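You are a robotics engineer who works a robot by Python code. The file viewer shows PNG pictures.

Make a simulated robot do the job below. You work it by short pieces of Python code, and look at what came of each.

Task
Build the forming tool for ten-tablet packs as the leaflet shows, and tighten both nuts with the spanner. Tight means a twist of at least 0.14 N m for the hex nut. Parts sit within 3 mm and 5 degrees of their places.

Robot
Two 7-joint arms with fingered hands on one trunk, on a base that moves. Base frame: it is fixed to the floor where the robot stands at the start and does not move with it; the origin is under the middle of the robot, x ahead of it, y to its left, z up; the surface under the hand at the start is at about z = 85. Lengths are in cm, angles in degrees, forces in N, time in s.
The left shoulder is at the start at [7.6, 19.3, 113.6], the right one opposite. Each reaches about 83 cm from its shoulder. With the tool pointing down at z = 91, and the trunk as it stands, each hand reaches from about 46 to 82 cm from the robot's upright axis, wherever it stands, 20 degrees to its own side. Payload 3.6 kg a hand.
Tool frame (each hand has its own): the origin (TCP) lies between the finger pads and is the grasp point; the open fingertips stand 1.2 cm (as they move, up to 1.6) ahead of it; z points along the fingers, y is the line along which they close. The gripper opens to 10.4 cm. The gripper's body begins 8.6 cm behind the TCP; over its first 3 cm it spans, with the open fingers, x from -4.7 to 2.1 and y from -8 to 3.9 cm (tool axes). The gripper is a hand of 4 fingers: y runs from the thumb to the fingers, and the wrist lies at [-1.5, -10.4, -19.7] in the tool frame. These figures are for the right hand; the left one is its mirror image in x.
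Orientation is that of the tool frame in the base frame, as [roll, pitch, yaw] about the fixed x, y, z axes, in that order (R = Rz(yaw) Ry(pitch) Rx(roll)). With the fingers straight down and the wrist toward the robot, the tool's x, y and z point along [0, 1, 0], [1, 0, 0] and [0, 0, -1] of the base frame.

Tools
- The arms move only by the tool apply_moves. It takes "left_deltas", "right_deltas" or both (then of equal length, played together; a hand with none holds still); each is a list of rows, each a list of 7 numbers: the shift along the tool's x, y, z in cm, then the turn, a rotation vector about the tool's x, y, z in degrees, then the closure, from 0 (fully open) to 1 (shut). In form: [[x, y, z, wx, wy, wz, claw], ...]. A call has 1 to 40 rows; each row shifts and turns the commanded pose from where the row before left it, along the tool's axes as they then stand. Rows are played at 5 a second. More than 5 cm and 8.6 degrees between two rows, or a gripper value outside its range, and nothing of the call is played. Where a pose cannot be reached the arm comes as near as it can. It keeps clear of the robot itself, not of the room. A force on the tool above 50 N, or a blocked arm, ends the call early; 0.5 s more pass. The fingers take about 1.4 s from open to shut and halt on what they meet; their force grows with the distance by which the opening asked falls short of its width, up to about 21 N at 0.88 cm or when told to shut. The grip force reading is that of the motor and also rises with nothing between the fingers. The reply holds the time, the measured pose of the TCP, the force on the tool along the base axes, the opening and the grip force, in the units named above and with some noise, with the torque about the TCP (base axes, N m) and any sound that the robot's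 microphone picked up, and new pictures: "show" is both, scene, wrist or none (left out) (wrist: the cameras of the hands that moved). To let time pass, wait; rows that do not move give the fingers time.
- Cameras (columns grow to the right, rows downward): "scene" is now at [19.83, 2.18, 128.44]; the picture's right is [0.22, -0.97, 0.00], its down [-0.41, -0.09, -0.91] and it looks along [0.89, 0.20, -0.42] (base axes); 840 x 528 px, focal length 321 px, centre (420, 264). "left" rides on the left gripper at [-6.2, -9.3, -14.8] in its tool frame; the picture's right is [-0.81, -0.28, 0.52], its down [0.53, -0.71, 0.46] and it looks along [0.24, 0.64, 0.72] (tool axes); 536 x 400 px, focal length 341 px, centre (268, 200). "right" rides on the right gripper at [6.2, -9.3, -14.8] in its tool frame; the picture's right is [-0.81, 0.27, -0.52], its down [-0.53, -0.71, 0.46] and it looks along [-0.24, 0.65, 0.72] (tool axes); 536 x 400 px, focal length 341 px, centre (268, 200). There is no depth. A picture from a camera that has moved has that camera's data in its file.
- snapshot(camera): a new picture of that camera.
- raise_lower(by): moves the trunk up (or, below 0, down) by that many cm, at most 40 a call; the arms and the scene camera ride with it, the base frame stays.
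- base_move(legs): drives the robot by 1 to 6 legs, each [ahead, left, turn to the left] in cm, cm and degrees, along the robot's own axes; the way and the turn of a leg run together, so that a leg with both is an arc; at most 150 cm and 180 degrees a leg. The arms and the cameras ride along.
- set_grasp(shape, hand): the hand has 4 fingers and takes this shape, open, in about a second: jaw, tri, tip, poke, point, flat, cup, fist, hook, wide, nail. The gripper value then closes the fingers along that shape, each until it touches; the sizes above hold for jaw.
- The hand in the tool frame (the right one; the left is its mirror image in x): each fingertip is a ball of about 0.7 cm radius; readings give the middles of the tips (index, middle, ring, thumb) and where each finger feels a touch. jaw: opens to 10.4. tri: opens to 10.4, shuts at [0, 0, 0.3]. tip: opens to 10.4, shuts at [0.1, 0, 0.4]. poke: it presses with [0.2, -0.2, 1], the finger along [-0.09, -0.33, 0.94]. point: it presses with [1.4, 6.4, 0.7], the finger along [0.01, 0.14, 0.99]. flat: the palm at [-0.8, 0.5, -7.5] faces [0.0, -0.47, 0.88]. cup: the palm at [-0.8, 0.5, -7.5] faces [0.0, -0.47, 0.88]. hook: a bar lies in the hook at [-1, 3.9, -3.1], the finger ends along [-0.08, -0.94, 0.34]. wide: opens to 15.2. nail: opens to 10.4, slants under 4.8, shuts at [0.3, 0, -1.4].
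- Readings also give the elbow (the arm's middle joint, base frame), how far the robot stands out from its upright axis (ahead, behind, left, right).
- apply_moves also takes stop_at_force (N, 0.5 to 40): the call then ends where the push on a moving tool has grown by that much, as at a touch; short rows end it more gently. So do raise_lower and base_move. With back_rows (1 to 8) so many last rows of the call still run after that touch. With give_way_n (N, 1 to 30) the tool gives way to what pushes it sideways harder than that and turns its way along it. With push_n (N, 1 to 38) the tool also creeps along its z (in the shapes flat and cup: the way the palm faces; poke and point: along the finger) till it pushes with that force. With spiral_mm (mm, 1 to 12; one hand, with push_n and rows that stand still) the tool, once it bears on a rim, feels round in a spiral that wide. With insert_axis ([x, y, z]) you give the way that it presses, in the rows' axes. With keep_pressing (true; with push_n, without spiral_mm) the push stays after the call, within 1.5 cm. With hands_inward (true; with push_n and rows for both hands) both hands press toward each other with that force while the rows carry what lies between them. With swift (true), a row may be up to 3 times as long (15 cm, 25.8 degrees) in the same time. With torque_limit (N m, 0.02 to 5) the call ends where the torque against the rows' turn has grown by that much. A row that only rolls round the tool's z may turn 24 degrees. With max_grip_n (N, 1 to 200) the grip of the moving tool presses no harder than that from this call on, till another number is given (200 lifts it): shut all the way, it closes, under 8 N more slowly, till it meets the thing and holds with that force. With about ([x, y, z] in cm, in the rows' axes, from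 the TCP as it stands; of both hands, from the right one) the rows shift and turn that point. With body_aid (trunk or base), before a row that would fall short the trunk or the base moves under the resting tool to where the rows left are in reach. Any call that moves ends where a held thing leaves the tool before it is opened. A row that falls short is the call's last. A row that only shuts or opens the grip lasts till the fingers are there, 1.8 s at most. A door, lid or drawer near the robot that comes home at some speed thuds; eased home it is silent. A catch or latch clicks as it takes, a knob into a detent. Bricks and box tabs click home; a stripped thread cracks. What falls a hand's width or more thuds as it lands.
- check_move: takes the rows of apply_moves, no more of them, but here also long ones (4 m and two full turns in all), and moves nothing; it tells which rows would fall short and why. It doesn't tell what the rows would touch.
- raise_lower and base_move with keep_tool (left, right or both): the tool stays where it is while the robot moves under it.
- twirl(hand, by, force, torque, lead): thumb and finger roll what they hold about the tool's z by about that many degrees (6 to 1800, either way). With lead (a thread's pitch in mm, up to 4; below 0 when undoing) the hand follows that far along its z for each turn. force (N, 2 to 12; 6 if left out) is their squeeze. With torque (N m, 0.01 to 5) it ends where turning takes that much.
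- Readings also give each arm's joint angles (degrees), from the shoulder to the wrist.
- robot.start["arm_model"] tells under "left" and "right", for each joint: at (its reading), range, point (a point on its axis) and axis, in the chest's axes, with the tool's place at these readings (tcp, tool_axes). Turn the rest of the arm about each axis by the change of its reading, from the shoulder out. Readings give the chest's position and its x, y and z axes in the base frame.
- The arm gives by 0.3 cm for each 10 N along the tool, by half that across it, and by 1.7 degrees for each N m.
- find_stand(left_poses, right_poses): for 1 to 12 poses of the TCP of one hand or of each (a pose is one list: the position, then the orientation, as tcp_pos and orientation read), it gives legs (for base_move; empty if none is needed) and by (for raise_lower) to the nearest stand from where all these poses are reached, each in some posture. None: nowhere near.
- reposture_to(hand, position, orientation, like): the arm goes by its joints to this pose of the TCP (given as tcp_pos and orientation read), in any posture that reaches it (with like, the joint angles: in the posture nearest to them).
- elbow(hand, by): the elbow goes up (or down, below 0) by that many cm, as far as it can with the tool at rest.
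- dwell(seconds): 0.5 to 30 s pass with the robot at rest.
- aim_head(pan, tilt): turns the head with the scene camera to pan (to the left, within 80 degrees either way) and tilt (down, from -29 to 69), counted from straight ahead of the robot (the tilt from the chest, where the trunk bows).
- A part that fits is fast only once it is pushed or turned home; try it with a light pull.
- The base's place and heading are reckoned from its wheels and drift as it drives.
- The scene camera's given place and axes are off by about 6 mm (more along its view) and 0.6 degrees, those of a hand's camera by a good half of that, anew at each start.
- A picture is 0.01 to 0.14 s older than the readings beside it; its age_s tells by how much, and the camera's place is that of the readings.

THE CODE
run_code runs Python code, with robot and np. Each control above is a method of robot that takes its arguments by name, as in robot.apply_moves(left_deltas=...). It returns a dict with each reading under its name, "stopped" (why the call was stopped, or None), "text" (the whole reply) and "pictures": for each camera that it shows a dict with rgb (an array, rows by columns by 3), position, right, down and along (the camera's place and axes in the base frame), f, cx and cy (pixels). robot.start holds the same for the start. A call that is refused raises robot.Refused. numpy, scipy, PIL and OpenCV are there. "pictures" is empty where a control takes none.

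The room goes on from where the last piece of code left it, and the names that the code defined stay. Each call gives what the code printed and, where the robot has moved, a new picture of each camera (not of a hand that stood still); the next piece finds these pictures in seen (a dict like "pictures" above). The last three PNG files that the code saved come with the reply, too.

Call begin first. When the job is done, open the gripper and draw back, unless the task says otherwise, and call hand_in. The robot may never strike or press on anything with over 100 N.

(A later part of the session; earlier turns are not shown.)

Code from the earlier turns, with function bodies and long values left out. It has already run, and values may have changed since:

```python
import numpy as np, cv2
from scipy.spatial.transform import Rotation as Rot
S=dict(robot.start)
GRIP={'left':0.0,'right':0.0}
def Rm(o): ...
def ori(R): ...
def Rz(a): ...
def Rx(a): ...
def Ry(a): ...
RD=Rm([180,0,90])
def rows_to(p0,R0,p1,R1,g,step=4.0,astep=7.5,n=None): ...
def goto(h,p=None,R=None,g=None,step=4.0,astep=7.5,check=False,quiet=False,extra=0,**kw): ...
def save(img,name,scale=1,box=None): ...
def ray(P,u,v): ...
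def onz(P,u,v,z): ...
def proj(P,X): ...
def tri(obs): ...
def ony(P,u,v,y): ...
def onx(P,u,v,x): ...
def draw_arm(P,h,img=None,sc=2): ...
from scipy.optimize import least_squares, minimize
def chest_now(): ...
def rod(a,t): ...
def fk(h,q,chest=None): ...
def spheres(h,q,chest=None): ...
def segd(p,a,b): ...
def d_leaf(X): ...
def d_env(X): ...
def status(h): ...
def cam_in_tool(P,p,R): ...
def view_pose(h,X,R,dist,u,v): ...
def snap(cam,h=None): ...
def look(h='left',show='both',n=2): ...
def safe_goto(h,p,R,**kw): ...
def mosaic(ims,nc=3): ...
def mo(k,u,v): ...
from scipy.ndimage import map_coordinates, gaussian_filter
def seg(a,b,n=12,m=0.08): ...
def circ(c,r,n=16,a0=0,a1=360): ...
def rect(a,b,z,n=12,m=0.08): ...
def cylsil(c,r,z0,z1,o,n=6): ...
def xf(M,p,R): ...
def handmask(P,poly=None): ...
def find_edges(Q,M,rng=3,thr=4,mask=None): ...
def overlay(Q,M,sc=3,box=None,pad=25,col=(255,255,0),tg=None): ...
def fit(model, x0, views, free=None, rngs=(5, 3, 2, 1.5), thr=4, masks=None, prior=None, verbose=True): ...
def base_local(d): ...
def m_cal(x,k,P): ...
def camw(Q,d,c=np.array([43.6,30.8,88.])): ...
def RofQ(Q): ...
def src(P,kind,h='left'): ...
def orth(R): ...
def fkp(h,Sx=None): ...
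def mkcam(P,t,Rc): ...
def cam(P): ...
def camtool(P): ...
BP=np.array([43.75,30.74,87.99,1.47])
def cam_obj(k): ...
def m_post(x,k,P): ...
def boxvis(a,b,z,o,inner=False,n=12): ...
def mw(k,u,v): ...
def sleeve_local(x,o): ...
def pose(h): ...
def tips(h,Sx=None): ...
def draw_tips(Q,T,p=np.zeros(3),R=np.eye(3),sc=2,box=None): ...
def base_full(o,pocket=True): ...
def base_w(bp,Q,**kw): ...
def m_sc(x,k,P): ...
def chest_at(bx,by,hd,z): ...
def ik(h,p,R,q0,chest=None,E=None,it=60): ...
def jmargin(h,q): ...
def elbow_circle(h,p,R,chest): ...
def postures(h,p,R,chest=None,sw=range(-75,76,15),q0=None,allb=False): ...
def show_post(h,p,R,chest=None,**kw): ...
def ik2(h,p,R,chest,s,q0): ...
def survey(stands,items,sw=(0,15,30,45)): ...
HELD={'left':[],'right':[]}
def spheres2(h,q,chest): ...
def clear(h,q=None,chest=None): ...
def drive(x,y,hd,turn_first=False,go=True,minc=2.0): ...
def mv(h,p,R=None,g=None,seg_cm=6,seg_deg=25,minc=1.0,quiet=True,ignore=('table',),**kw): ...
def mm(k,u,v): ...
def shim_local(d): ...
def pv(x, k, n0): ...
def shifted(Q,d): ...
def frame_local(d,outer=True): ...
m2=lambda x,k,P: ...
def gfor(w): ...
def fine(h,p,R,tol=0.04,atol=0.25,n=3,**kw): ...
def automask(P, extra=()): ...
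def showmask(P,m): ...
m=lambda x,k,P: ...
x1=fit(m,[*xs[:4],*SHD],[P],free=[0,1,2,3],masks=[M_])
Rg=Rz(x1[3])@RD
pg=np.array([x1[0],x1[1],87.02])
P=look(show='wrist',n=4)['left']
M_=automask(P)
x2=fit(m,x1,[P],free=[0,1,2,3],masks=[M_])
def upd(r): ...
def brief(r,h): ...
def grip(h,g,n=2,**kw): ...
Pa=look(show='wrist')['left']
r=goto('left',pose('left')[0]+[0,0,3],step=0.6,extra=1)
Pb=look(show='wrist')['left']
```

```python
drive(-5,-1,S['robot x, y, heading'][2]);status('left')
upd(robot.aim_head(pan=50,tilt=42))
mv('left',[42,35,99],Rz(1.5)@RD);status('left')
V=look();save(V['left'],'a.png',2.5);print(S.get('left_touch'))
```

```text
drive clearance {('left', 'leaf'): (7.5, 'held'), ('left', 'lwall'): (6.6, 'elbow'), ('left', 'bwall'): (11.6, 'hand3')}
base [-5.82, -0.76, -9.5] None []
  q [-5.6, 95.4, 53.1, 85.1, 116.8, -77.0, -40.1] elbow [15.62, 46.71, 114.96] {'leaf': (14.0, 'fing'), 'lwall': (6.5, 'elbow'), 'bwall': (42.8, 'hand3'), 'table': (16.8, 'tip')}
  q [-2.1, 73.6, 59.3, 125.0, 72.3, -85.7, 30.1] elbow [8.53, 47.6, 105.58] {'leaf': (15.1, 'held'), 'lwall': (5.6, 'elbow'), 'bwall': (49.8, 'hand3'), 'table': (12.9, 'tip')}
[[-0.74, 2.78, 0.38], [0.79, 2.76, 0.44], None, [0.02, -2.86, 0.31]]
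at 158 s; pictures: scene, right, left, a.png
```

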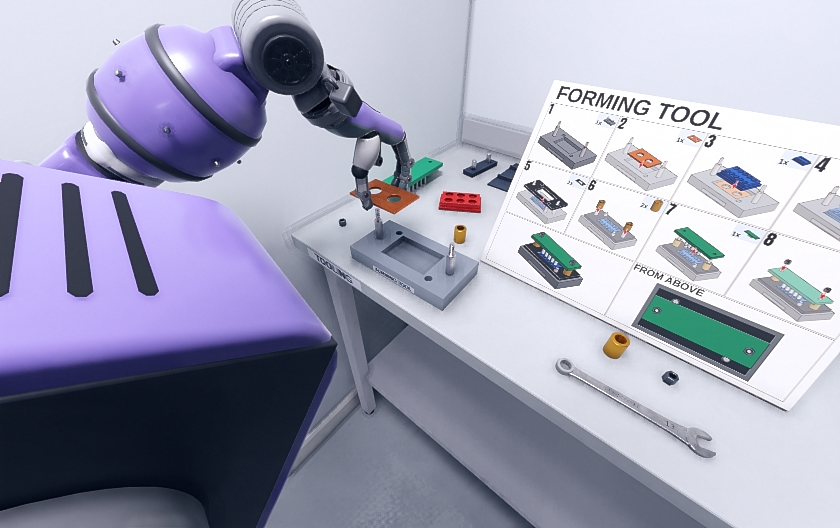

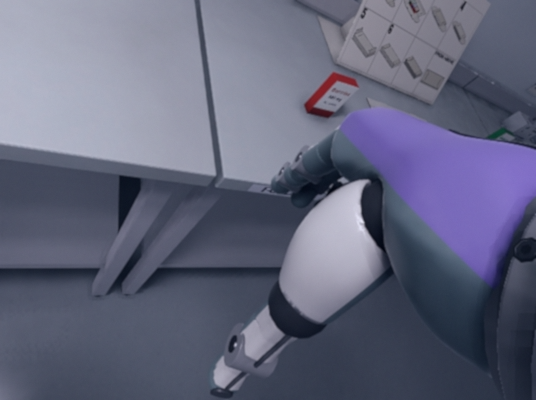

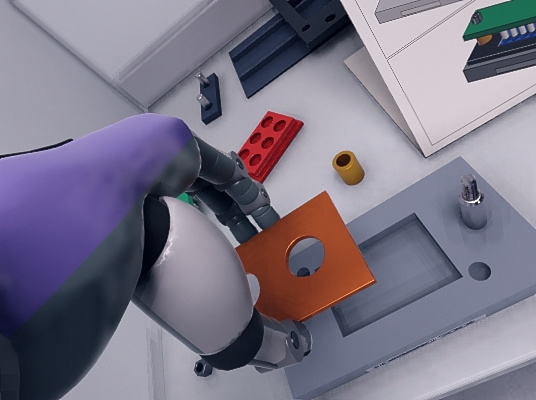

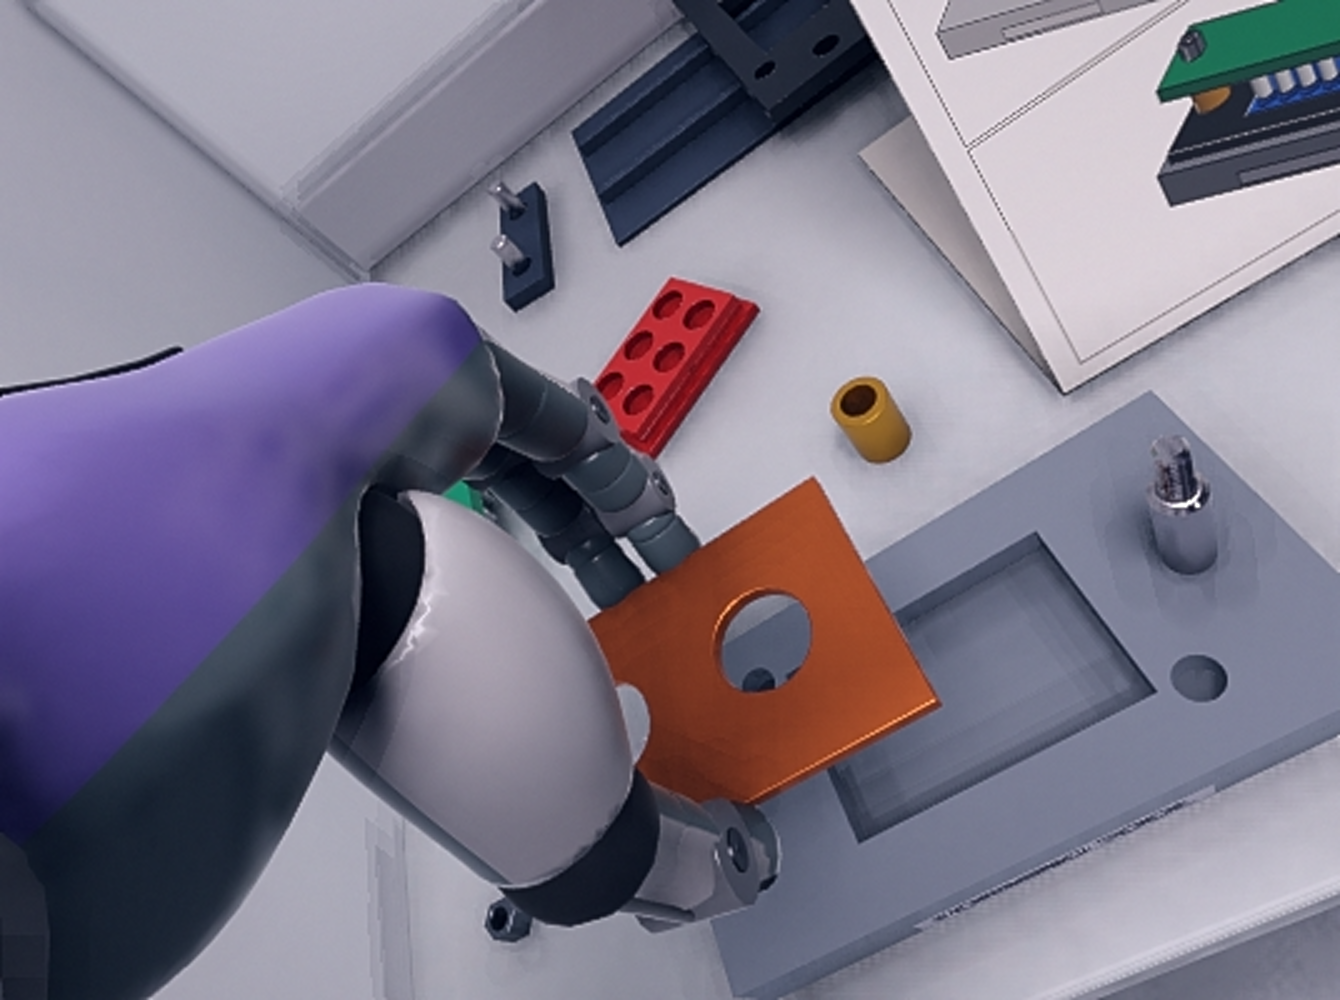

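```python
def RV(v): return Rot.from_rotvec(np.array(v,float),degrees=True).as_matrix()
def plate_sil(a,b,t,o,n=14,z=0,top=False):
    C=[(a,b),(-a,b),(-a,-b),(a,-b)];N=[(0,1),(-1,0),(0,-1),(1,0)];L=[]
    for i in range(4):
        vis=(np.array(o[:2])-np.array(C[i]))@np.array(N[i])>0;zz=z-t if (vis and not top) else z
        L.append(seg([*C[i],zz],[*C[(i+1)%4],zz],n))
    return np.vstack(L)
def hole_sil(c,r,t,o,n=16):
    a=np.degrees(np.arctan2(o[1]-c[1],o[0]-c[0]))
    return np.vstack([circ([c[0],c[1],c[2]],r,n//2,a-65,a+65+130/(n//2-1)),circ([c[0],c[1],c[2]-t],r,n//2,a+115,a+245+130/(n//2-1))])
def shim_m(o,d=None):
    a,b,t=d if d is not None else SHIM
    return np.vstack([plate_sil(a,b,t,o),hole_sil([0,2,0],1.1,t,o),hole_sil([0,-2,0],1.1,t,o)])
SHIM=[2.82,4.52,0.3]
def place(fn,p,R,Q,**kw): return xf(fn(R.T@(Q['position']-p),**kw),p,R)
def hullmask(Q,pts,grow=2):
    m=np.zeros(Q['rgb'].shape[:2],np.uint8);u=proj(Q,pts).astype(np.float32);h=cv2.convexHull(u).astype(np.int32);cv2.fillPoly(m,[h],1)
    return cv2.dilate(m,np.ones((2*grow+1,2*grow+1),np.uint8))
def boxpts(a,b,z0,z1): return np.array([[sx*a,sy*b,z] for sx in(1,-1) for sy in(1,-1) for z in(z0,z1)],float)
def handmask_world(Q,h,Sx):
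    m=np.zeros(Q['rgb'].shape[:2],np.uint8);p,R=fkp(h,Sx);T=tips(h,Sx)
    def ball(X,r):
        z=(X-Q['position'])@Q['along']
        if z<2:return
        u=proj(Q,X)
        if np.abs(u).max()<3000:cv2.circle(m,(int(u[0]),int(u[1])),int(r*Q['f']/z*1.1+1.5),1,-1)
    def cap(a,b,r):
        for t in np.linspace(0,1,10):ball(p+R@(np.array(a)*(1-t)+np.array(b)*t),r)
    for t in T[:3]:
        if t[2]<-3: cap(t,[t[0],1,-3.3],0.9);cap([t[0],1,-3.3],[t[0],3,-3.5],0.9);continue
        k=np.array([t[0],min(t[1]+2.0,6.5),-2.6]);cap(t,k,0.85);cap(k,[t[0],3,-6.5],1.1)
    t=T[3];k=np.array([0,t[1]-0.6,-1.3]) if t[2]>-0.5 else np.array([0,t[1]-2.2,-1.6]);cap(t,k,0.95);cap(k,[0,0.5*k[1]-2.3,-4.6],1.2)
    for X,r,n in spheres(h,Sx[h+'_joint angles'],(np.array(Sx['chest position']),orth(np.array(Sx['chest axes']).T))):
        if n!='up':ball(X,r*0.9)
    return m
def hmask(P,h='left'):
    if P['cam']==h:return automask(P)
    m=handmask_world(cam(P),h,P['S'])
    if P['cam']!='scene':m|=automask(P)
    return m
BASEFN=[base_full]
def fit_base(P,bp0,mask=None,rngs=(8,5,3,2,1.5),fn=None):
    fn=fn or BASEFN[0]
    m=lambda x,k,P:(cam(P),place(fn,x[:3],Rz(x[3]),cam(P)))
    mask=hmask(P) if mask is None else mask
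    return fit(m,bp0,[P],masks=[mask],rngs=rngs,prior=lambda x:np.array([(x[2]-88)/0.1]))
def coarse(P,fn,bp,mask,rg=1.5,st=0.25):
    Q=cam(P);g=gaussian_filter(P['rgb'].astype(float),(1,1,0));gy,gx=np.gradient(g,axis=(0,1));best=(-1,None);M0=place(fn,np.array(bp[:3]),Rz(bp[3]),Q);H,W=mask.shape
    for dx in np.arange(-rg,rg+.01,st):
        for dy in np.arange(-rg,rg+.01,st):
            X=M0[:,:3]+[dx,dy,0];u=proj(Q,X);t=proj(Q,X+0.01*M0[:,3:])-u;t/=np.linalg.norm(t,axis=1)[:,None];ui=np.round(u).astype(int)
            ok=(ui[:,0]>=0)&(ui[:,0]<W)&(ui[:,1]>=0)&(ui[:,1]<H);ui=ui[ok];t=t[ok];ok=mask[ui[:,1],ui[:,0]]==0;ui=ui[ok];t=t[ok]
            s=np.minimum(np.linalg.norm(gx[ui[:,1],ui[:,0]]*-t[:,1:2]+gy[ui[:,1],ui[:,0]]*t[:,0:1],axis=1),12).mean()
            if s>best[0]:best=(s,(dx,dy))
    b=np.array(bp,float);b[:2]+=best[1];return b
def joint(V,fn,T0,hull,bp0,cams=('left','scene'),h='left',rngs=(3,2,1.5),sig=(1,1,0.3,5,5,5),thr=3,show=True,basefn=None,sc=(3,6)):
    # T0=(t,R) of the part in the tool frame
    basefn=basefn or BASEFN[0];Ps=[V[c] for c in cams];p,R=fkp(h,Ps[0]['S']);n=len(Ps);t0,R0=T0
    def cm(x,k): return cam(Ps[k]) if k==0 and Ps[k]['cam']==h else camw(cam(Ps[k]),x[12+6*k:18+6*k],p)
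    def part(x): return t0+x[6:9],RV(x[9:12])@R0
    def model(x,k,P):
        Q=cm(x,k%n)
        if k<n: return Q,place(basefn,x[:3],RV([x[4],x[5],0])@Rz(x[3]),Q)
        t,Rp=part(x);return Q,place(fn,p+R@t,R@Rp,Q)
    x0=np.r_[bp0[:4],0,0,np.zeros(6),np.zeros(6*n)]
    hm=[hmask(P,h) for P in Ps]
    masks=[hm[k]|hullmask(cam(Ps[k]),(hull@R0.T+t0)@R.T+p,3) for k in range(n)]+hm
    pri=lambda x:0.4*np.r_[(x[2]-88)/0.15,x[4:6]/0.12,x[6:12]/np.array(sig),x[12:]/np.tile([.15,.15,.15,.2,.2,.2],n)]
    x=fit(model,x0,Ps+Ps,masks=masks,rngs=rngs,prior=pri,thr=thr)
    t,Rp=part(x);Rb=RV([x[4],x[5],0])@Rz(x[3])
    pw=Rb.T@(p+R@t-x[:3]);Rw=Rb.T@R@Rp
    print('base',x[:6],'part in tool',t,x[9:12],'sd',fit.sd[6:12]);print('part in base',pw,Rot.from_matrix(Rw).as_euler('xyz',degrees=True),'cam',x[12+6*(cams[0]==h):])
    if show:
        ims=[]
        for k in range(n):
            Q,M1=model(x,k,Ps[k]);_,M2=model(x,k+n,Ps[k]);H,W=hm[k].shape
            def vis(M,m):
                u=np.clip(proj(Q,M[:,:3]).astype(int),0,[W-1,H-1]);return M[m[u[:,1],u[:,0]]==0]
            ims.append(overlay(Q,np.vstack([vis(M1,masks[k]),vis(M2,hm[k])]),sc[Ps[k]['cam']=='scene'],pad=12))
        for k,i in enumerate(ims[:3]):save(i,'abc'[k]+'.png')
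    return dict(bp=x[:4].copy(),Rb=Rb,T=(t,Rp),pw=pw,Rw=Rw,hand=(p,R))
FL=RD.T   # part (z up, long axis along y) in the tool frame when the tool is at RD
P=V['left'];T_sh=(np.array([0,0,0.17]),FL.copy());H_sh=boxpts(2.82,4.52,-0.3,0)
p,R=fkp('left',P['S']);mk=hmask(P)|hullmask(cam(P),(H_sh@T_sh[1].T+T_sh[0])@R.T+p,3)
b=coarse(P,base_full,BP,mk);print(b);b=fit_base(P,b,mk,rngs=(4,3,2,1.5));print(b)
J=joint(V,shim_m,T_sh,H_sh,b,rngs=(4,3,2,1.5))
```

```text
[43.75 31.24 87.99  1.47]
n [104] med [0.07]
[43.78 31.15 87.86  1.91]
n [106, 180, 43, 54] med [0.06 0.05 0.12 0.08]
base [43.78 31.15 87.87  1.92  0.04  0.01] part in tool [-0.04 -0.09  0.26] [-0.09 -0.93  0.28] sd [0.01 0.02 0.03 0.33 0.27 0.2 ]
part in base [-1.76  3.89 10.86] [-0.77 -0.24 -0.33] cam [-0.16 -0.08 -0.03 -0.11  0.13 -0.03]
at 158 s; pictures: a.png, b.png
```

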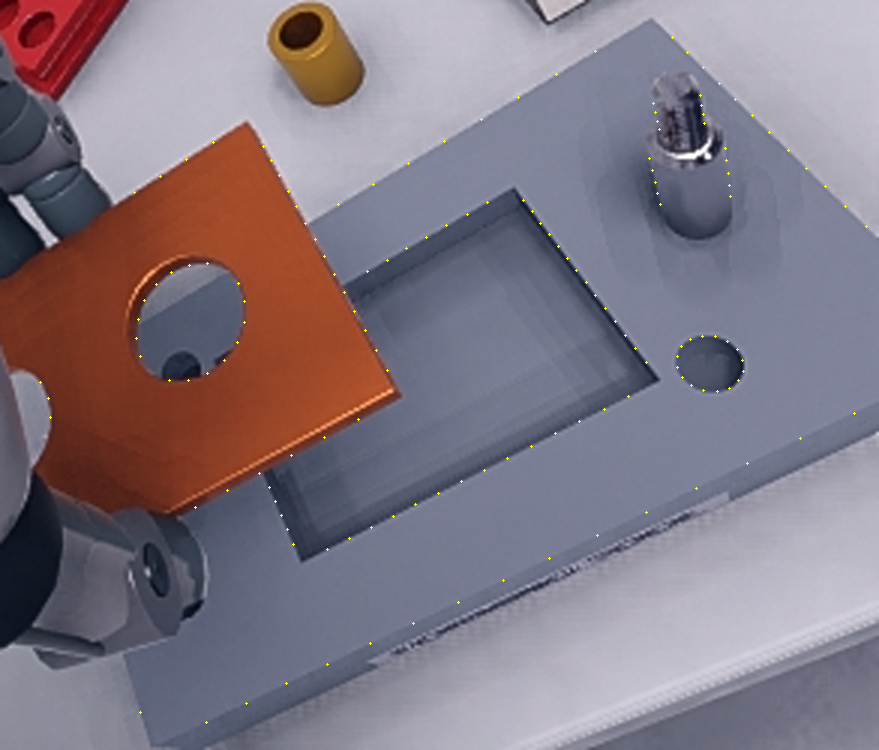

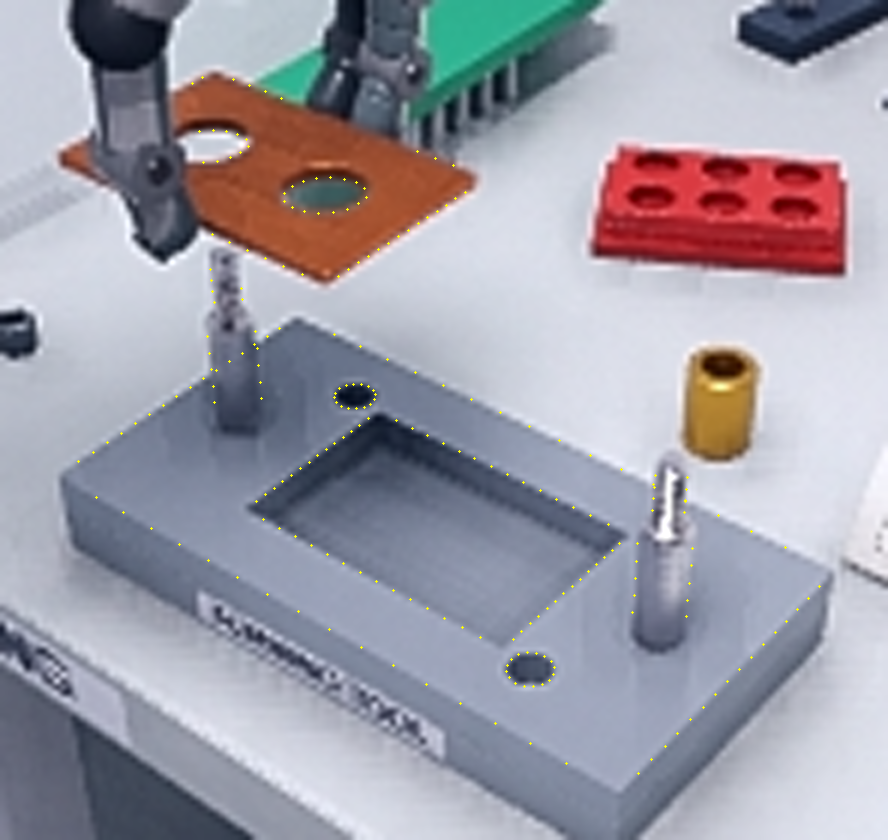

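```python
def hand_for(J,pw,Rw=np.eye(3)):
    t,Rp=J['T'];Rb=J['Rb'];R=Rb@Rw@Rp.T;return J['bp'][:3]+Rb@np.array(pw,float)-R@t,R
def rel(h,p1,R1,ref,n=None,step=1.0,extra=1,g=None,quiet=True,**kw):
    if g is not None: GRIP[h]=g
    rows=rows_to(ref[0],ref[1],p1,R1,GRIP[h],step,4,n)+[[0,0,0,0,0,0,float(GRIP[h])]]*extra
    r=upd(robot.apply_moves(**{h+'_deltas':rows},**kw))
    if not quiet or r['stopped']:brief(r,h)
    return r
p1,R1=hand_for(J,[0,0,8]);mv('left',p1,R1)
p1,R1=hand_for(J,[0,0,2.2]);goto('left',p1,R1,step=1.5,stop_at_force=4,extra=1)
for i in range(4):
    V=look();J=joint(V,shim_m,J['T'],H_sh,J['bp'],show=(i==3),rngs=(3,2,1.5))
    print('fk',pose('left')[0],'tcp',S['left_tcp_pos'])
    if i<3: rel('left',*hand_for(J,[0,0,2.2]),J['hand'])
```

```text
left fk [43.89 31.4  90.47] [-179.72   -0.98   92.4 ] F [0.1, 0.4, -1.7] T [-0.01, 0.01, 0.0] open 5.18 gf 6.0 touch [[-0.78, 2.86, 0.36], [0.9, 2.79, 0.41], None, [-0.08, -2.85, 0.3]] stopped None []
n [44, 110, 41, 48] med [0.07 0.08 0.23 0.28]
base [43.59 31.29 88.27  2.    1.44 -0.02] part in tool [-0.09 -0.12  0.19] [ 0.36  1.15 -0.34] sd [0.01 0.03 0.03 0.58 0.59 0.25]
part in base [0.23 0.1  2.12] [-0.22  0.51  0.51] cam [-0.33  0.01  0.33  1.34  0.02  0.05]
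fk [43.94 31.43 90.58] tcp [44.02, 31.33, 90.47]
n [73, 106, 43, 50] med [0.08 0.07 0.17 0.29]
base [43.88 31.28 88.05  2.09 -0.13 -0.19] part in tool [-0.09 -0.14  0.17] [-0.06 -0.52 -0.04] sd [0.01 0.02 0.03 0.39 0.44 0.23]
part in base [-0.28 -0.01  2.39] [1.03 0.17 0.01] cam [-0.02  0.12  0.04 -0.07 -0.03  0.27]
fk [43.73 31.37 90.61] tcp [43.78, 31.33, 90.34]
n [72, 108, 43, 50] med [0.08 0.08 0.17 0.2 ]
base [43.84 31.26 88.02  2.02 -0.04 -0.16] part in tool [-0.09 -0.14  0.17] [ 0.25 -0.26  0.13] sd [0.01 0.02 0.03 0.39 0.39 0.24]
part in base [-0.04  0.01  2.23] [-0.4   0.24 -0.13] cam [-0.06  0.08  0.03 -0.03 -0.01  0.18]
fk [43.94 31.37 90.41] tcp [43.95, 31.36, 90.35]
n [71, 105, 43, 50] med [0.11 0.08 0.16 0.16]
base [43.84 31.31 87.95  2.02 -0.02 -0.09] part in tool [-0.09 -0.15  0.18] [-0.07  0.07 -0.11] sd [0.01 0.02 0.03 0.4  0.42 0.24]
part in base [ 0.03 -0.05  2.18] [ 0.01 -0.21 -0.  ] cam [-0.09  0.11  0.   -0.05  0.01  0.16]
fk [44.01 31.35 90.31] tcp [43.99, 31.2, 90.24]
at 165 s; pictures: scene, left, a.png, b.png
```

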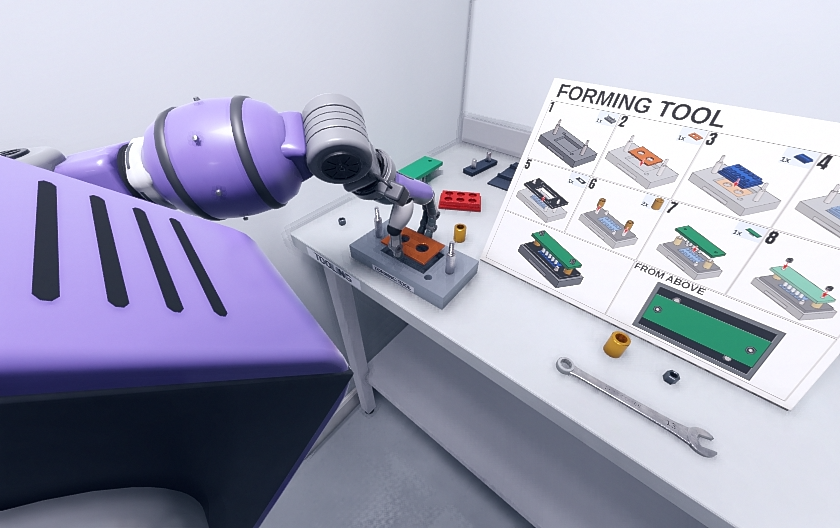

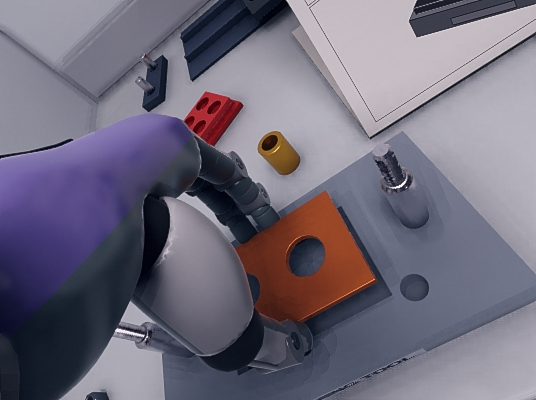

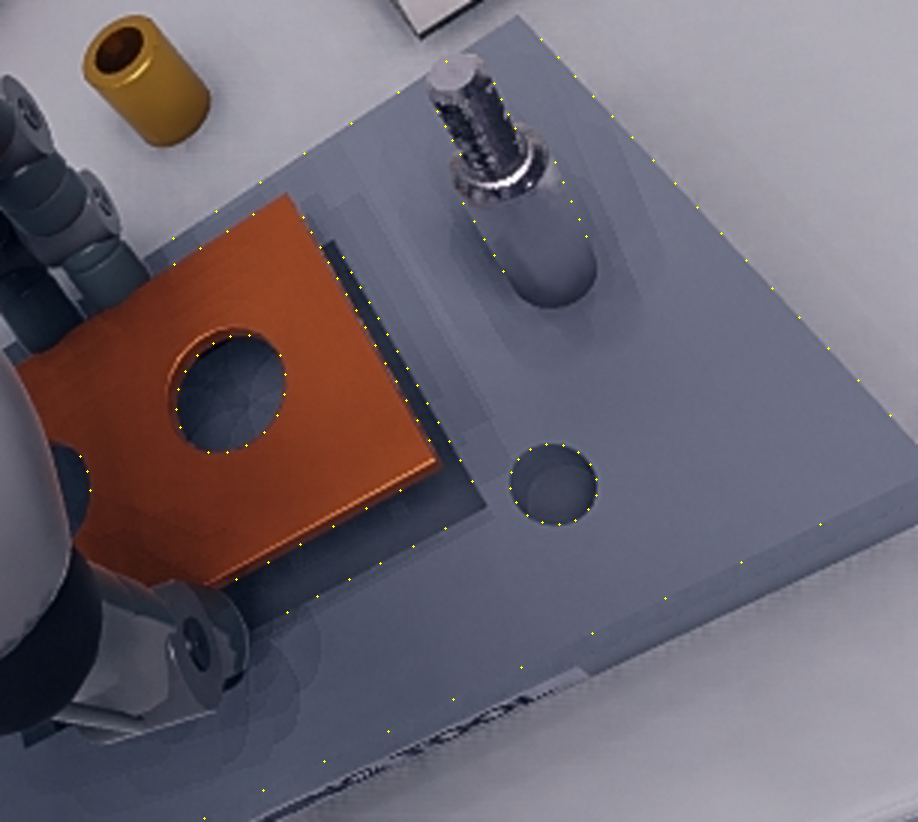

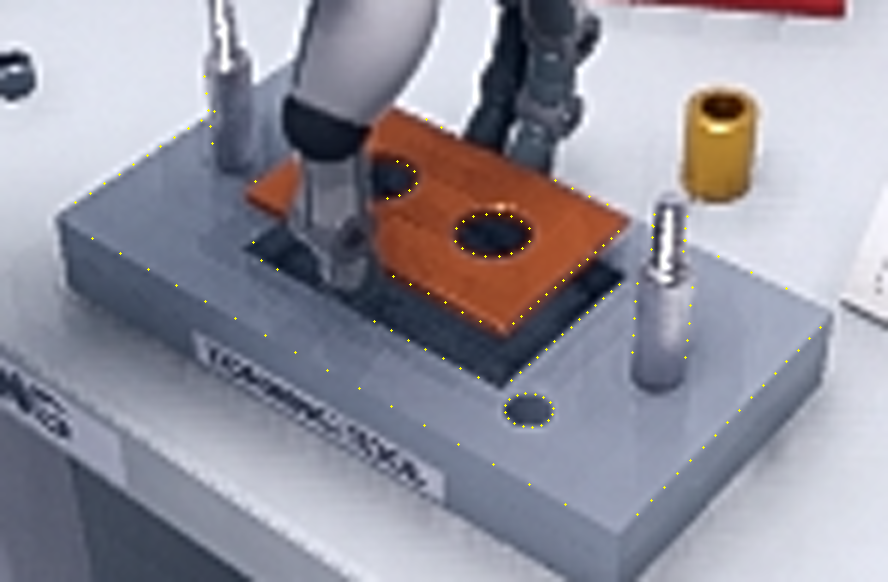

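```python
r=rel('left',*hand_for(J,[0,0,1.1]),J['hand'],step=0.25,stop_at_force=2.5,quiet=False)
V=look();J=joint(V,shim_m,J['T'],H_sh,J['bp'],rngs=(4,3,2,1.5));print(S.get('left_touch'))
```

```text
left fk [44.02 31.42 89.3 ] [179.24  -0.57  91.93] F [-0.1, 0.1, -1.4] T [-0.02, 0.03, 0.01] open 5.18 gf 5.4 touch [[-0.82, 2.89, 0.37], [0.8, 2.78, 0.37], None, [-0.09, -3.0, 0.37]] stopped None []
n [75, 83, 34, 50] med [0.13 0.09 0.17 0.2 ]
base [43.88 31.26 88.03  1.98 -0.04 -0.26] part in tool [-0.05  0.02  0.31] [ 1.13  0.42 -0.05] sd [0.01 0.03 0.05 0.39 0.53 0.32]
part in base [0.19 0.07 1.01] [0.43 1.01 0.09] cam [-0.03  0.06  0.07 -0.07 -0.04  0.11]
[[-0.81, 2.81, 0.3], [0.77, 2.84, 0.43], None, [-0.09, -3.13, 0.38]]
at 167 s; pictures: scene, left, a.png, b.png
```

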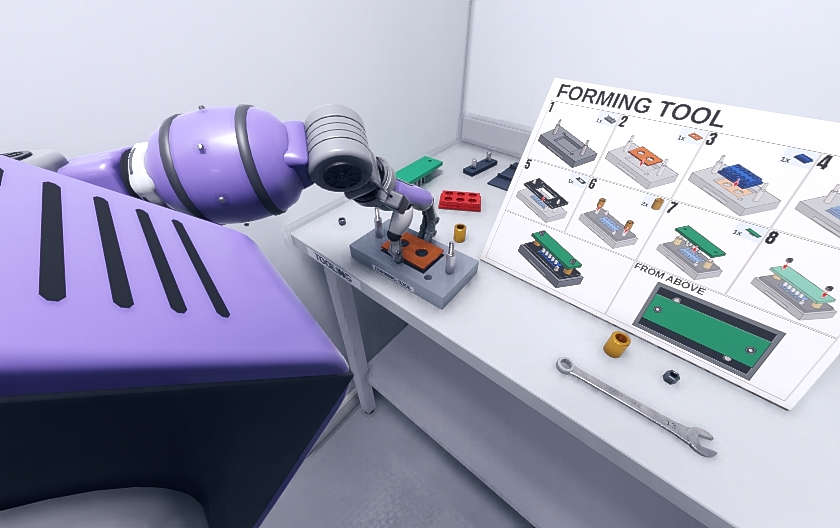

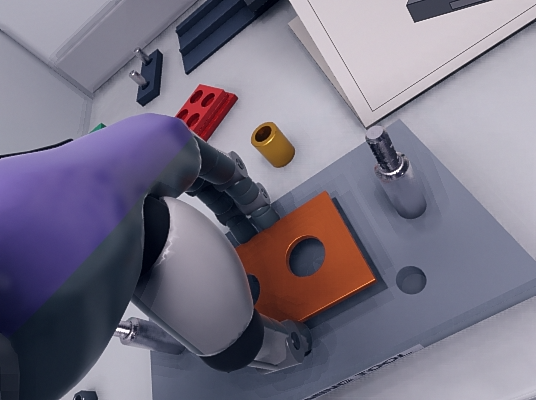

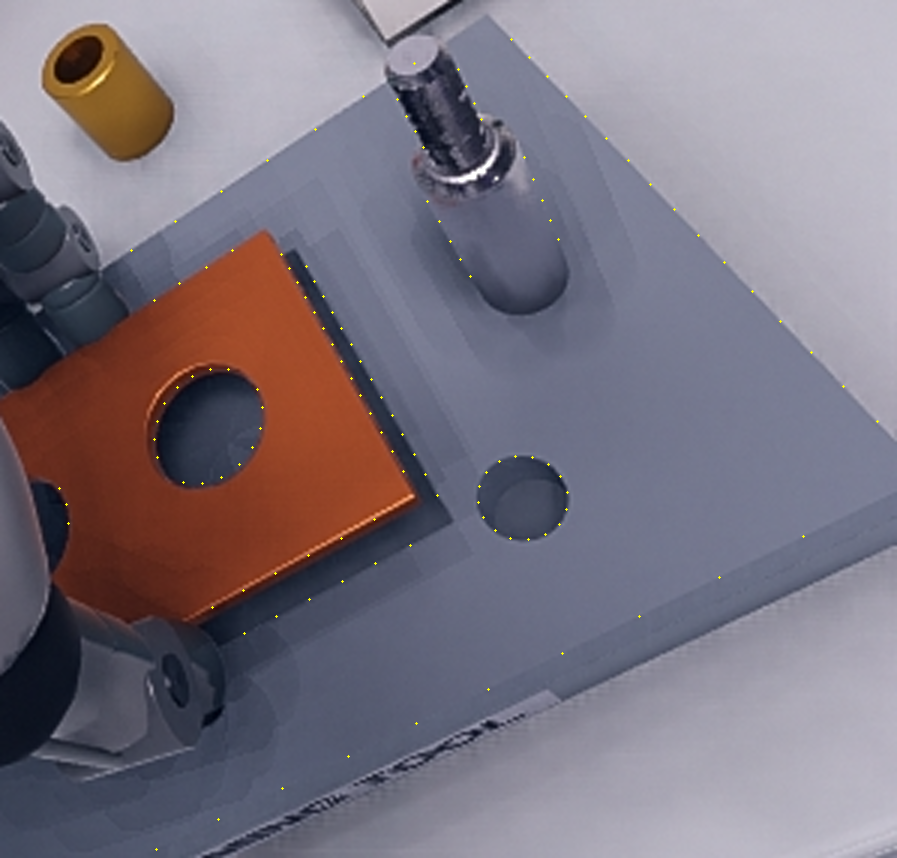

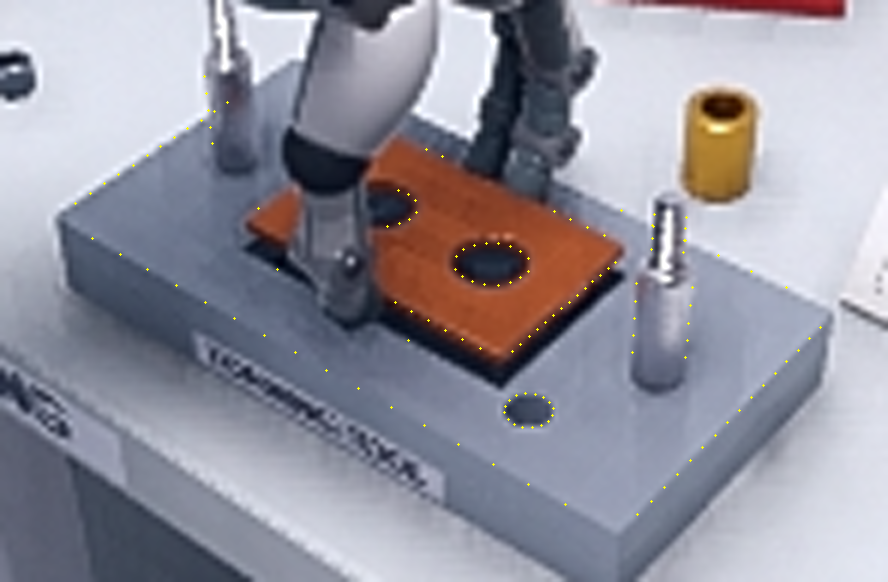

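```python
T_sh=(np.array([-0.06,-0.08,0.22]),RV([0.1,-0.7,0.1])@FL);tight=(.015,.015,.015,.15,.15,.15)
J=joint(V,shim_m,T_sh,H_sh,J['bp'],sig=tight,show=False)
for i in range(3):
    if np.abs(J['pw'][:2]).max()<0.035:break
    rel('left',*hand_for(J,[0,0,1.02]),J['hand'],stop_at_force=2.5)
    V=look();J=joint(V,shim_m,T_sh,H_sh,J['bp'],sig=tight,show=False)
print(S.get('left_touch'),S['left_force'])
if np.abs(J['pw'][:2]).max()<0.06:
    r=grip('left',gfor(6.6),3);print([l for l in r['text'].split('\n') if ':' not in l or 'sound' in l])
    goto('left',pose('left')[0]+[0,0,7],step=1.5)
    V=look();save(V['left'],'a.png',3,(200,120,536,400));save(V['scene'],'b.png',6,(330,190,500,320))
```

```text
n [75, 85, 37, 51] med [0.11 0.08 0.14 0.26]
base [43.88 31.26 88.03  2.   -0.08 -0.33] part in tool [-0.06 -0.09  0.26] [0.04 0.09 0.02] sd [0.01 0.02 0.03 0.16 0.25 0.13]
part in base [0.08 0.06 1.06] [-0.05 -0.32 -0.21] cam [-0.05  0.06  0.08 -0.12 -0.1   0.16]
n [67, 92, 37, 50] med [0.09 0.09 0.16 0.15]
base [43.84 31.31 88.    2.06 -0.06 -0.06] part in tool [-0.11 -0.12  0.25] [-0.01  0.49 -0.24] sd [0.01 0.02 0.03 0.14 0.43 0.24]
part in base [-0.04 -0.04  1.05] [0.41 0.07 0.07] cam [-0.07  0.12  0.04 -0.04  0.02  0.2 ]
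left fk [43.97 31.41 89.38] [179.63  -0.35  91.98] F [0.3, -0.3, 0.4] T [0.0, 0.09, 0.03] open 5.2 gf 6.1 touch [[-0.97, 2.82, 0.58], [0.85, 2.81, 0.4], None, [-0.23, -3.19, 0.5]] stopped stopped in row 2 (left hand): the force on the tool changed by as much as was asked; the commanded pose now lies on the row's line, as far along as the tool got []
n [70, 85, 37, 51] med [0.1  0.09 0.21 0.14]
base [43.92 31.32 88.06  2.02 -0.04 -0.22] part in tool [-0.11 -0.09  0.29] [-0.03  0.88 -0.26] sd [0.01 0.02 0.03 0.15 0.45 0.24]
part in base [-0.03 -0.02  1.03] [ 0.57 -0.08  0.12] cam [-0.01  0.12  0.11 -0.05 -0.03  0.14]
[[-1.05, 2.77, 0.48], [0.94, 2.78, 0.41], None, [-0.2, -3.17, 0.45]] [0.0, 0.0, 0.8]
left fk [43.95 31.4  89.37] [179.56  -0.36  91.96] F [0.4, -0.1, -0.5] T [-0.02, -0.01, -0.01] open 6.88 gf 0.1 touch None stopped None []
[]
left fk [43.9  31.3  96.24] [179.71  -0.27  92.  ] F [-1.4, 0.6, 0.2] T [0.0, 0.03, 0.02] open 6.88 gf 0.1 touch None stopped None []
at 173 s; pictures: scene, left, a.png, b.png
```

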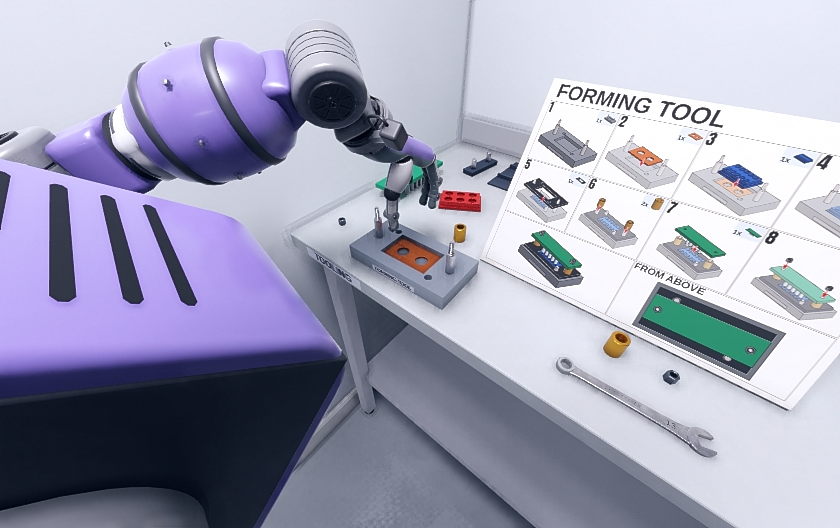

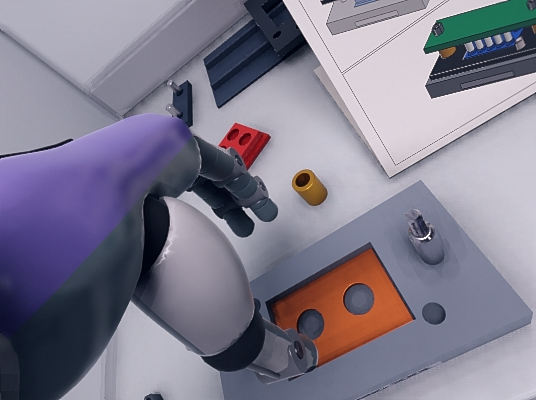

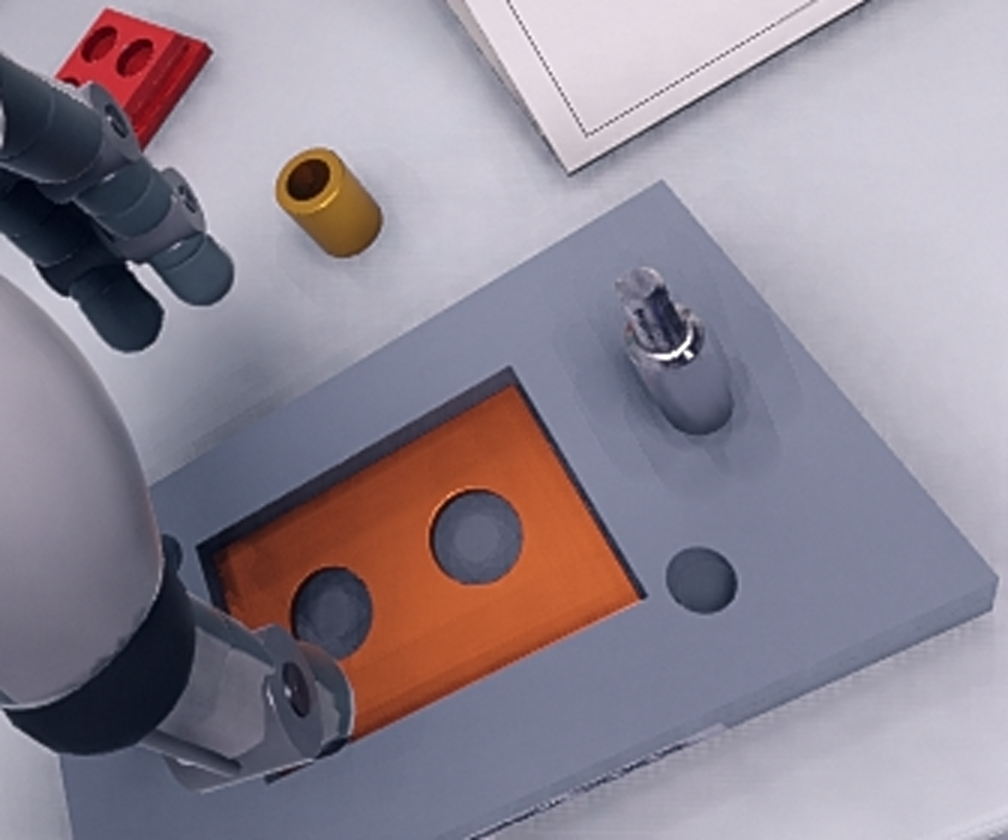

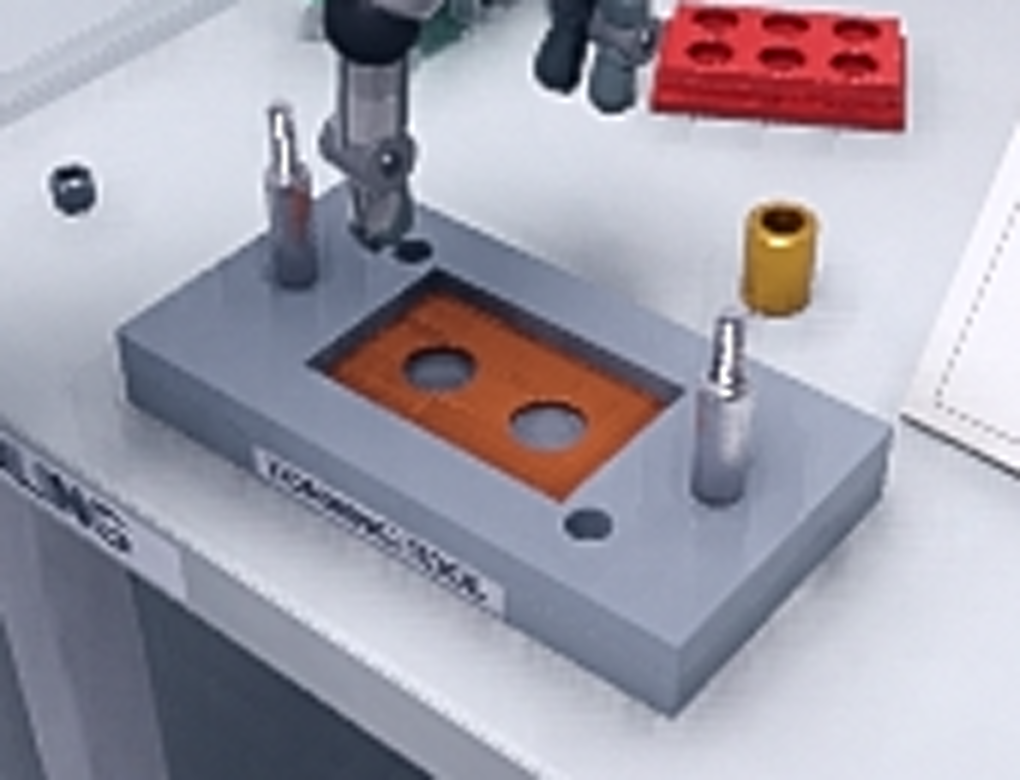

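```python
def fit(model,x0,views,free=None,rngs=(5,3,2,1.5),thr=4,masks=None,prior=None,verbose=True):
    x=np.array(x0,float);free=np.arange(len(x)) if free is None else np.array(free)
    masks=masks or [handmask(P) for P in views]
    for P in views:
        if '_g' not in P: P['_g']=gaussian_filter(P['rgb'].astype(float),(0.6,0.6,0))
    for rng in rngs:
        T=[]
        for k,P in enumerate(views):
            Q,M=model(x,k,P);T.append(find_edges(Q,M,rng,thr,masks[k]))
        c=max(0.35,rng/4)
        def res(y,split=False):
            z=x.copy();z[free]=y;o=[]
            for k,P in enumerate(views):
                Q,M=model(z,k,P);tg,n,ok=T[k]
                if len(M)!=len(ok): o.append(np.zeros(ok.sum()));continue
                o.append(((proj(Q,M[ok,:3])-tg[ok])*n[ok]).sum(1))
            if split: return o
            r=np.concatenate(o);r=np.sign(r)*c*np.sqrt(np.log1p((r/c)**2))
            return np.r_[r,prior(z)] if prior is not None else r
        s=least_squares(res,x[free],max_nfev=25);x[free]=s.x
    o=res(s.x,True)
    if verbose: print('n',[len(a) for a in o],'med',np.round([np.median(np.abs(a)) if len(a) else -1 for a in o],2))
    try: fit.sd=np.sqrt(np.diag(np.linalg.inv(s.jac.T@s.jac)))*0.4
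    except: fit.sd=np.zeros(len(free))
    return x
def static_fit(V,fn,x0,bp0,cams=('left','scene'),basefn=None,rngs=(3,2,1.5),sig=(1,1,1,5,5,5),thr=3,hull=None,show=True,h='left'):
    # part pose x0=[x,y,z,rx,ry,rz] in the tool-base frame
    p,R=fkp(h,V[cams[0]]['S']);Rb=Rz(bp0[3]);T=(R.T@(bp0[:3]+Rb@np.array(x0[:3],float)-p),R.T@Rb@Rot.from_euler('xyz',x0[3:],degrees=True).as_matrix())
    return joint(V,fn,T,hull if hull is not None else boxpts(.01,.01,0,.01),bp0,cams=cams,rngs=rngs,sig=sig,thr=thr,show=show,basefn=basefn,h=h)
J=static_fit(V,lambda o:np.vstack([hole_sil([0,2,0],1.1,.3,o),hole_sil([0,-2,0],1.1,.3,o)]),[0,0,-0.9,0,0,0],J['bp'],sig=(1,1,1,1,2,5),show=False)
HELD['left']=[]
mv('left',[46,35,103],Rz(-55)@RD,g=gfor(9.8));status('left')
drive(25,-1,S['robot x, y, heading'][2]);status('left')
```

```text
n [105, 169, 28, 32] med [0.07 0.08 0.36 0.25]
base [43.86 31.33 88.02  2.02  0.03  0.03] part in tool [ 0.03 -0.06  8.93] [-1.86  2.11  0.2 ] sd [0.02 0.02 0.05 0.83 0.63 0.43]
part in base [ 0.06  0.09 -0.7 ] [ 2.08 -1.88 -0.23] cam [-0.04  0.12  0.06 -0.01  0.02  0.04]
  q [-1.6, 91.8, 53.1, 91.2, 116.3, -81.4, -40.2] elbow [14.23, 47.17, 112.98] {'leaf': (12.6, 'fing'), 'lwall': (5.9, 'elbow'), 'bwall': (45.5, 'fing'), 'table': (16.9, 'tip')}
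drive clearance {('left', 'leaf'): (4.7, 'fing'), ('left', 'lwall'): (5.9, 'elbow')}
base [26.27, -1.15, -9.6] None []
  q [-1.7, 91.8, 53.0, 91.2, 116.3, -81.3, -40.2] elbow [45.65, 46.64, 113.04] {'leaf': (12.6, 'hand3'), 'lwall': (6.2, 'elbow'), 'bwall': (14.0, 'fing'), 'table': (16.6, 'tip')}
at 179 s; pictures: scene, right, left
```

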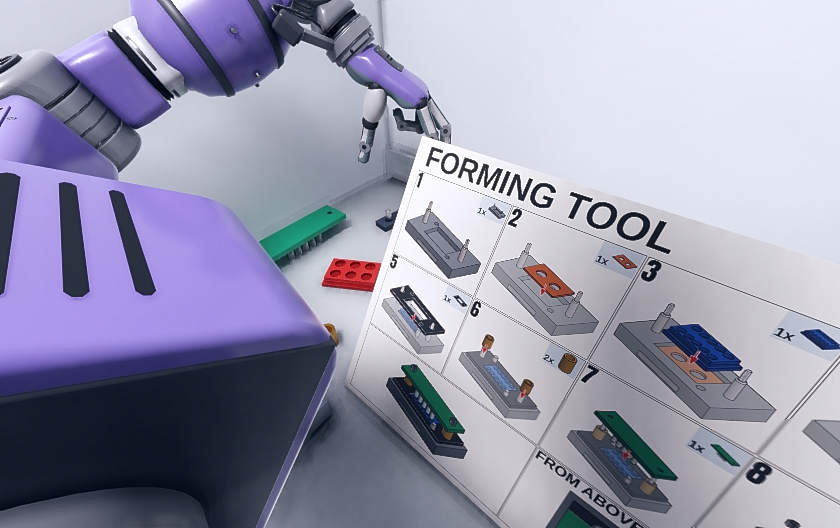

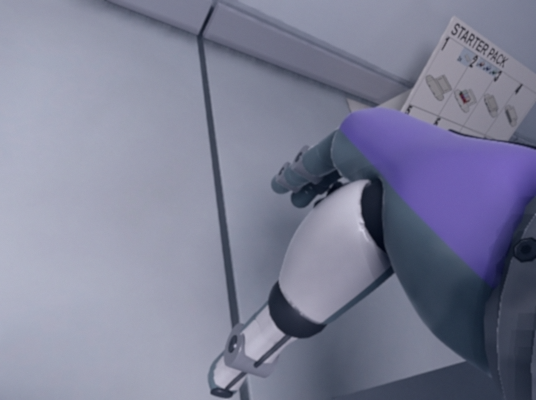

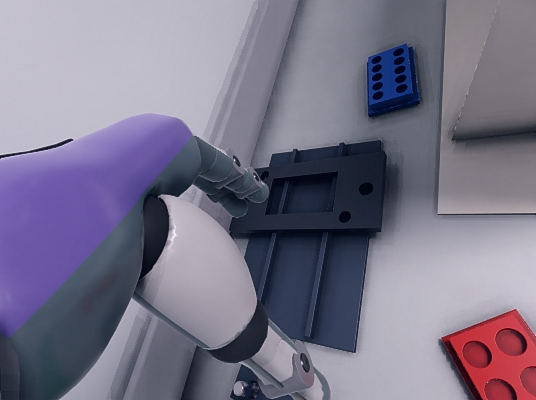

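```python
Rb_=Rz(7.4)@Ry(15)@Rz(-90)@RD
mv('left',[82,30,100],Rz(-75)@RD);status('left')
mv('left',[81,23,98],Rb_);status('left')
p,R=pose('left')
for st in [(26,-1,-20),(26,5,-20),(26,5,-28),(26,11,-28)]:
    ch=chest_at(*st,S['chest position'][2]);q,e=ik('left',p,R,S['left_joint angles'],ch);print(st,np.round(q),clear('left',q,ch),clear('right',None,ch))
```

```text
q [-16.3, 108.7, 49.6, 78.1, 136.2, -76.3, -67.2] elbow [52.36, 43.58, 117.81] {'leaf': (13.5, 'fore'), 'lwall': (9.5, 'elbow'), 'bwall': (10.2, 'hand3'), 'table': (13.9, 'tip')}
  q [-27.3, 121.5, 50.4, 71.0, 148.8, -82.7, -67.4] elbow [57.89, 39.32, 118.77] {'leaf': (9.2, 'fore'), 'lwall': (13.9, 'elbow'), 'bwall': (5.7, 'wrist'), 'table': (11.6, 'tip')}
(26, -1, -20) [-14. 103.  45.  77. 138. -87. -62.] {'leaf': (9.0, 'fore'), 'lwall': (13.3, 'elbow'), 'bwall': (5.7, 'wrist'), 'table': (11.6, 'tip')} {'leaf': (33.3, 'up'), 'lwall': (80.6, 'up'), 'bwall': (52.7, 'fing'), 'table': (21.9, 'tip')}
(26, 5, -20) [-16. 107.  46.  84. 140. -79. -56.] {'leaf': (11.2, 'hand4'), 'lwall': (8.5, 'elbow'), 'bwall': (5.7, 'wrist'), 'table': (11.6, 'tip')} {'leaf': (32.7, 'up'), 'lwall': (74.6, 'up'), 'bwall': (52.7, 'fing'), 'table': (21.9, 'tip')}
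(26, 5, -28) [ -4.  91.  45.  88. 128. -88. -49.] {'leaf': (10.7, 'fore'), 'lwall': (8.7, 'elbow'), 'bwall': (5.7, 'wrist'), 'table': (11.6, 'tip')} {'leaf': (35.8, 'up'), 'lwall': (73.9, 'up'), 'bwall': (60.4, 'fing'), 'table': (22.0, 'tip')}
(26, 11, -28) [ -8.  97.  44.  93. 132. -78. -44.] {'leaf': (11.2, 'hand4'), 'lwall': (4.2, 'elbow'), 'bwall': (5.7, 'wrist'), 'table': (11.6, 'tip')} {'leaf': (35.3, 'tip'), 'lwall': (67.9, 'up'), 'bwall': (60.4, 'fing'), 'table': (22.0, 'tip')}
at 182 s; pictures: scene, left
```

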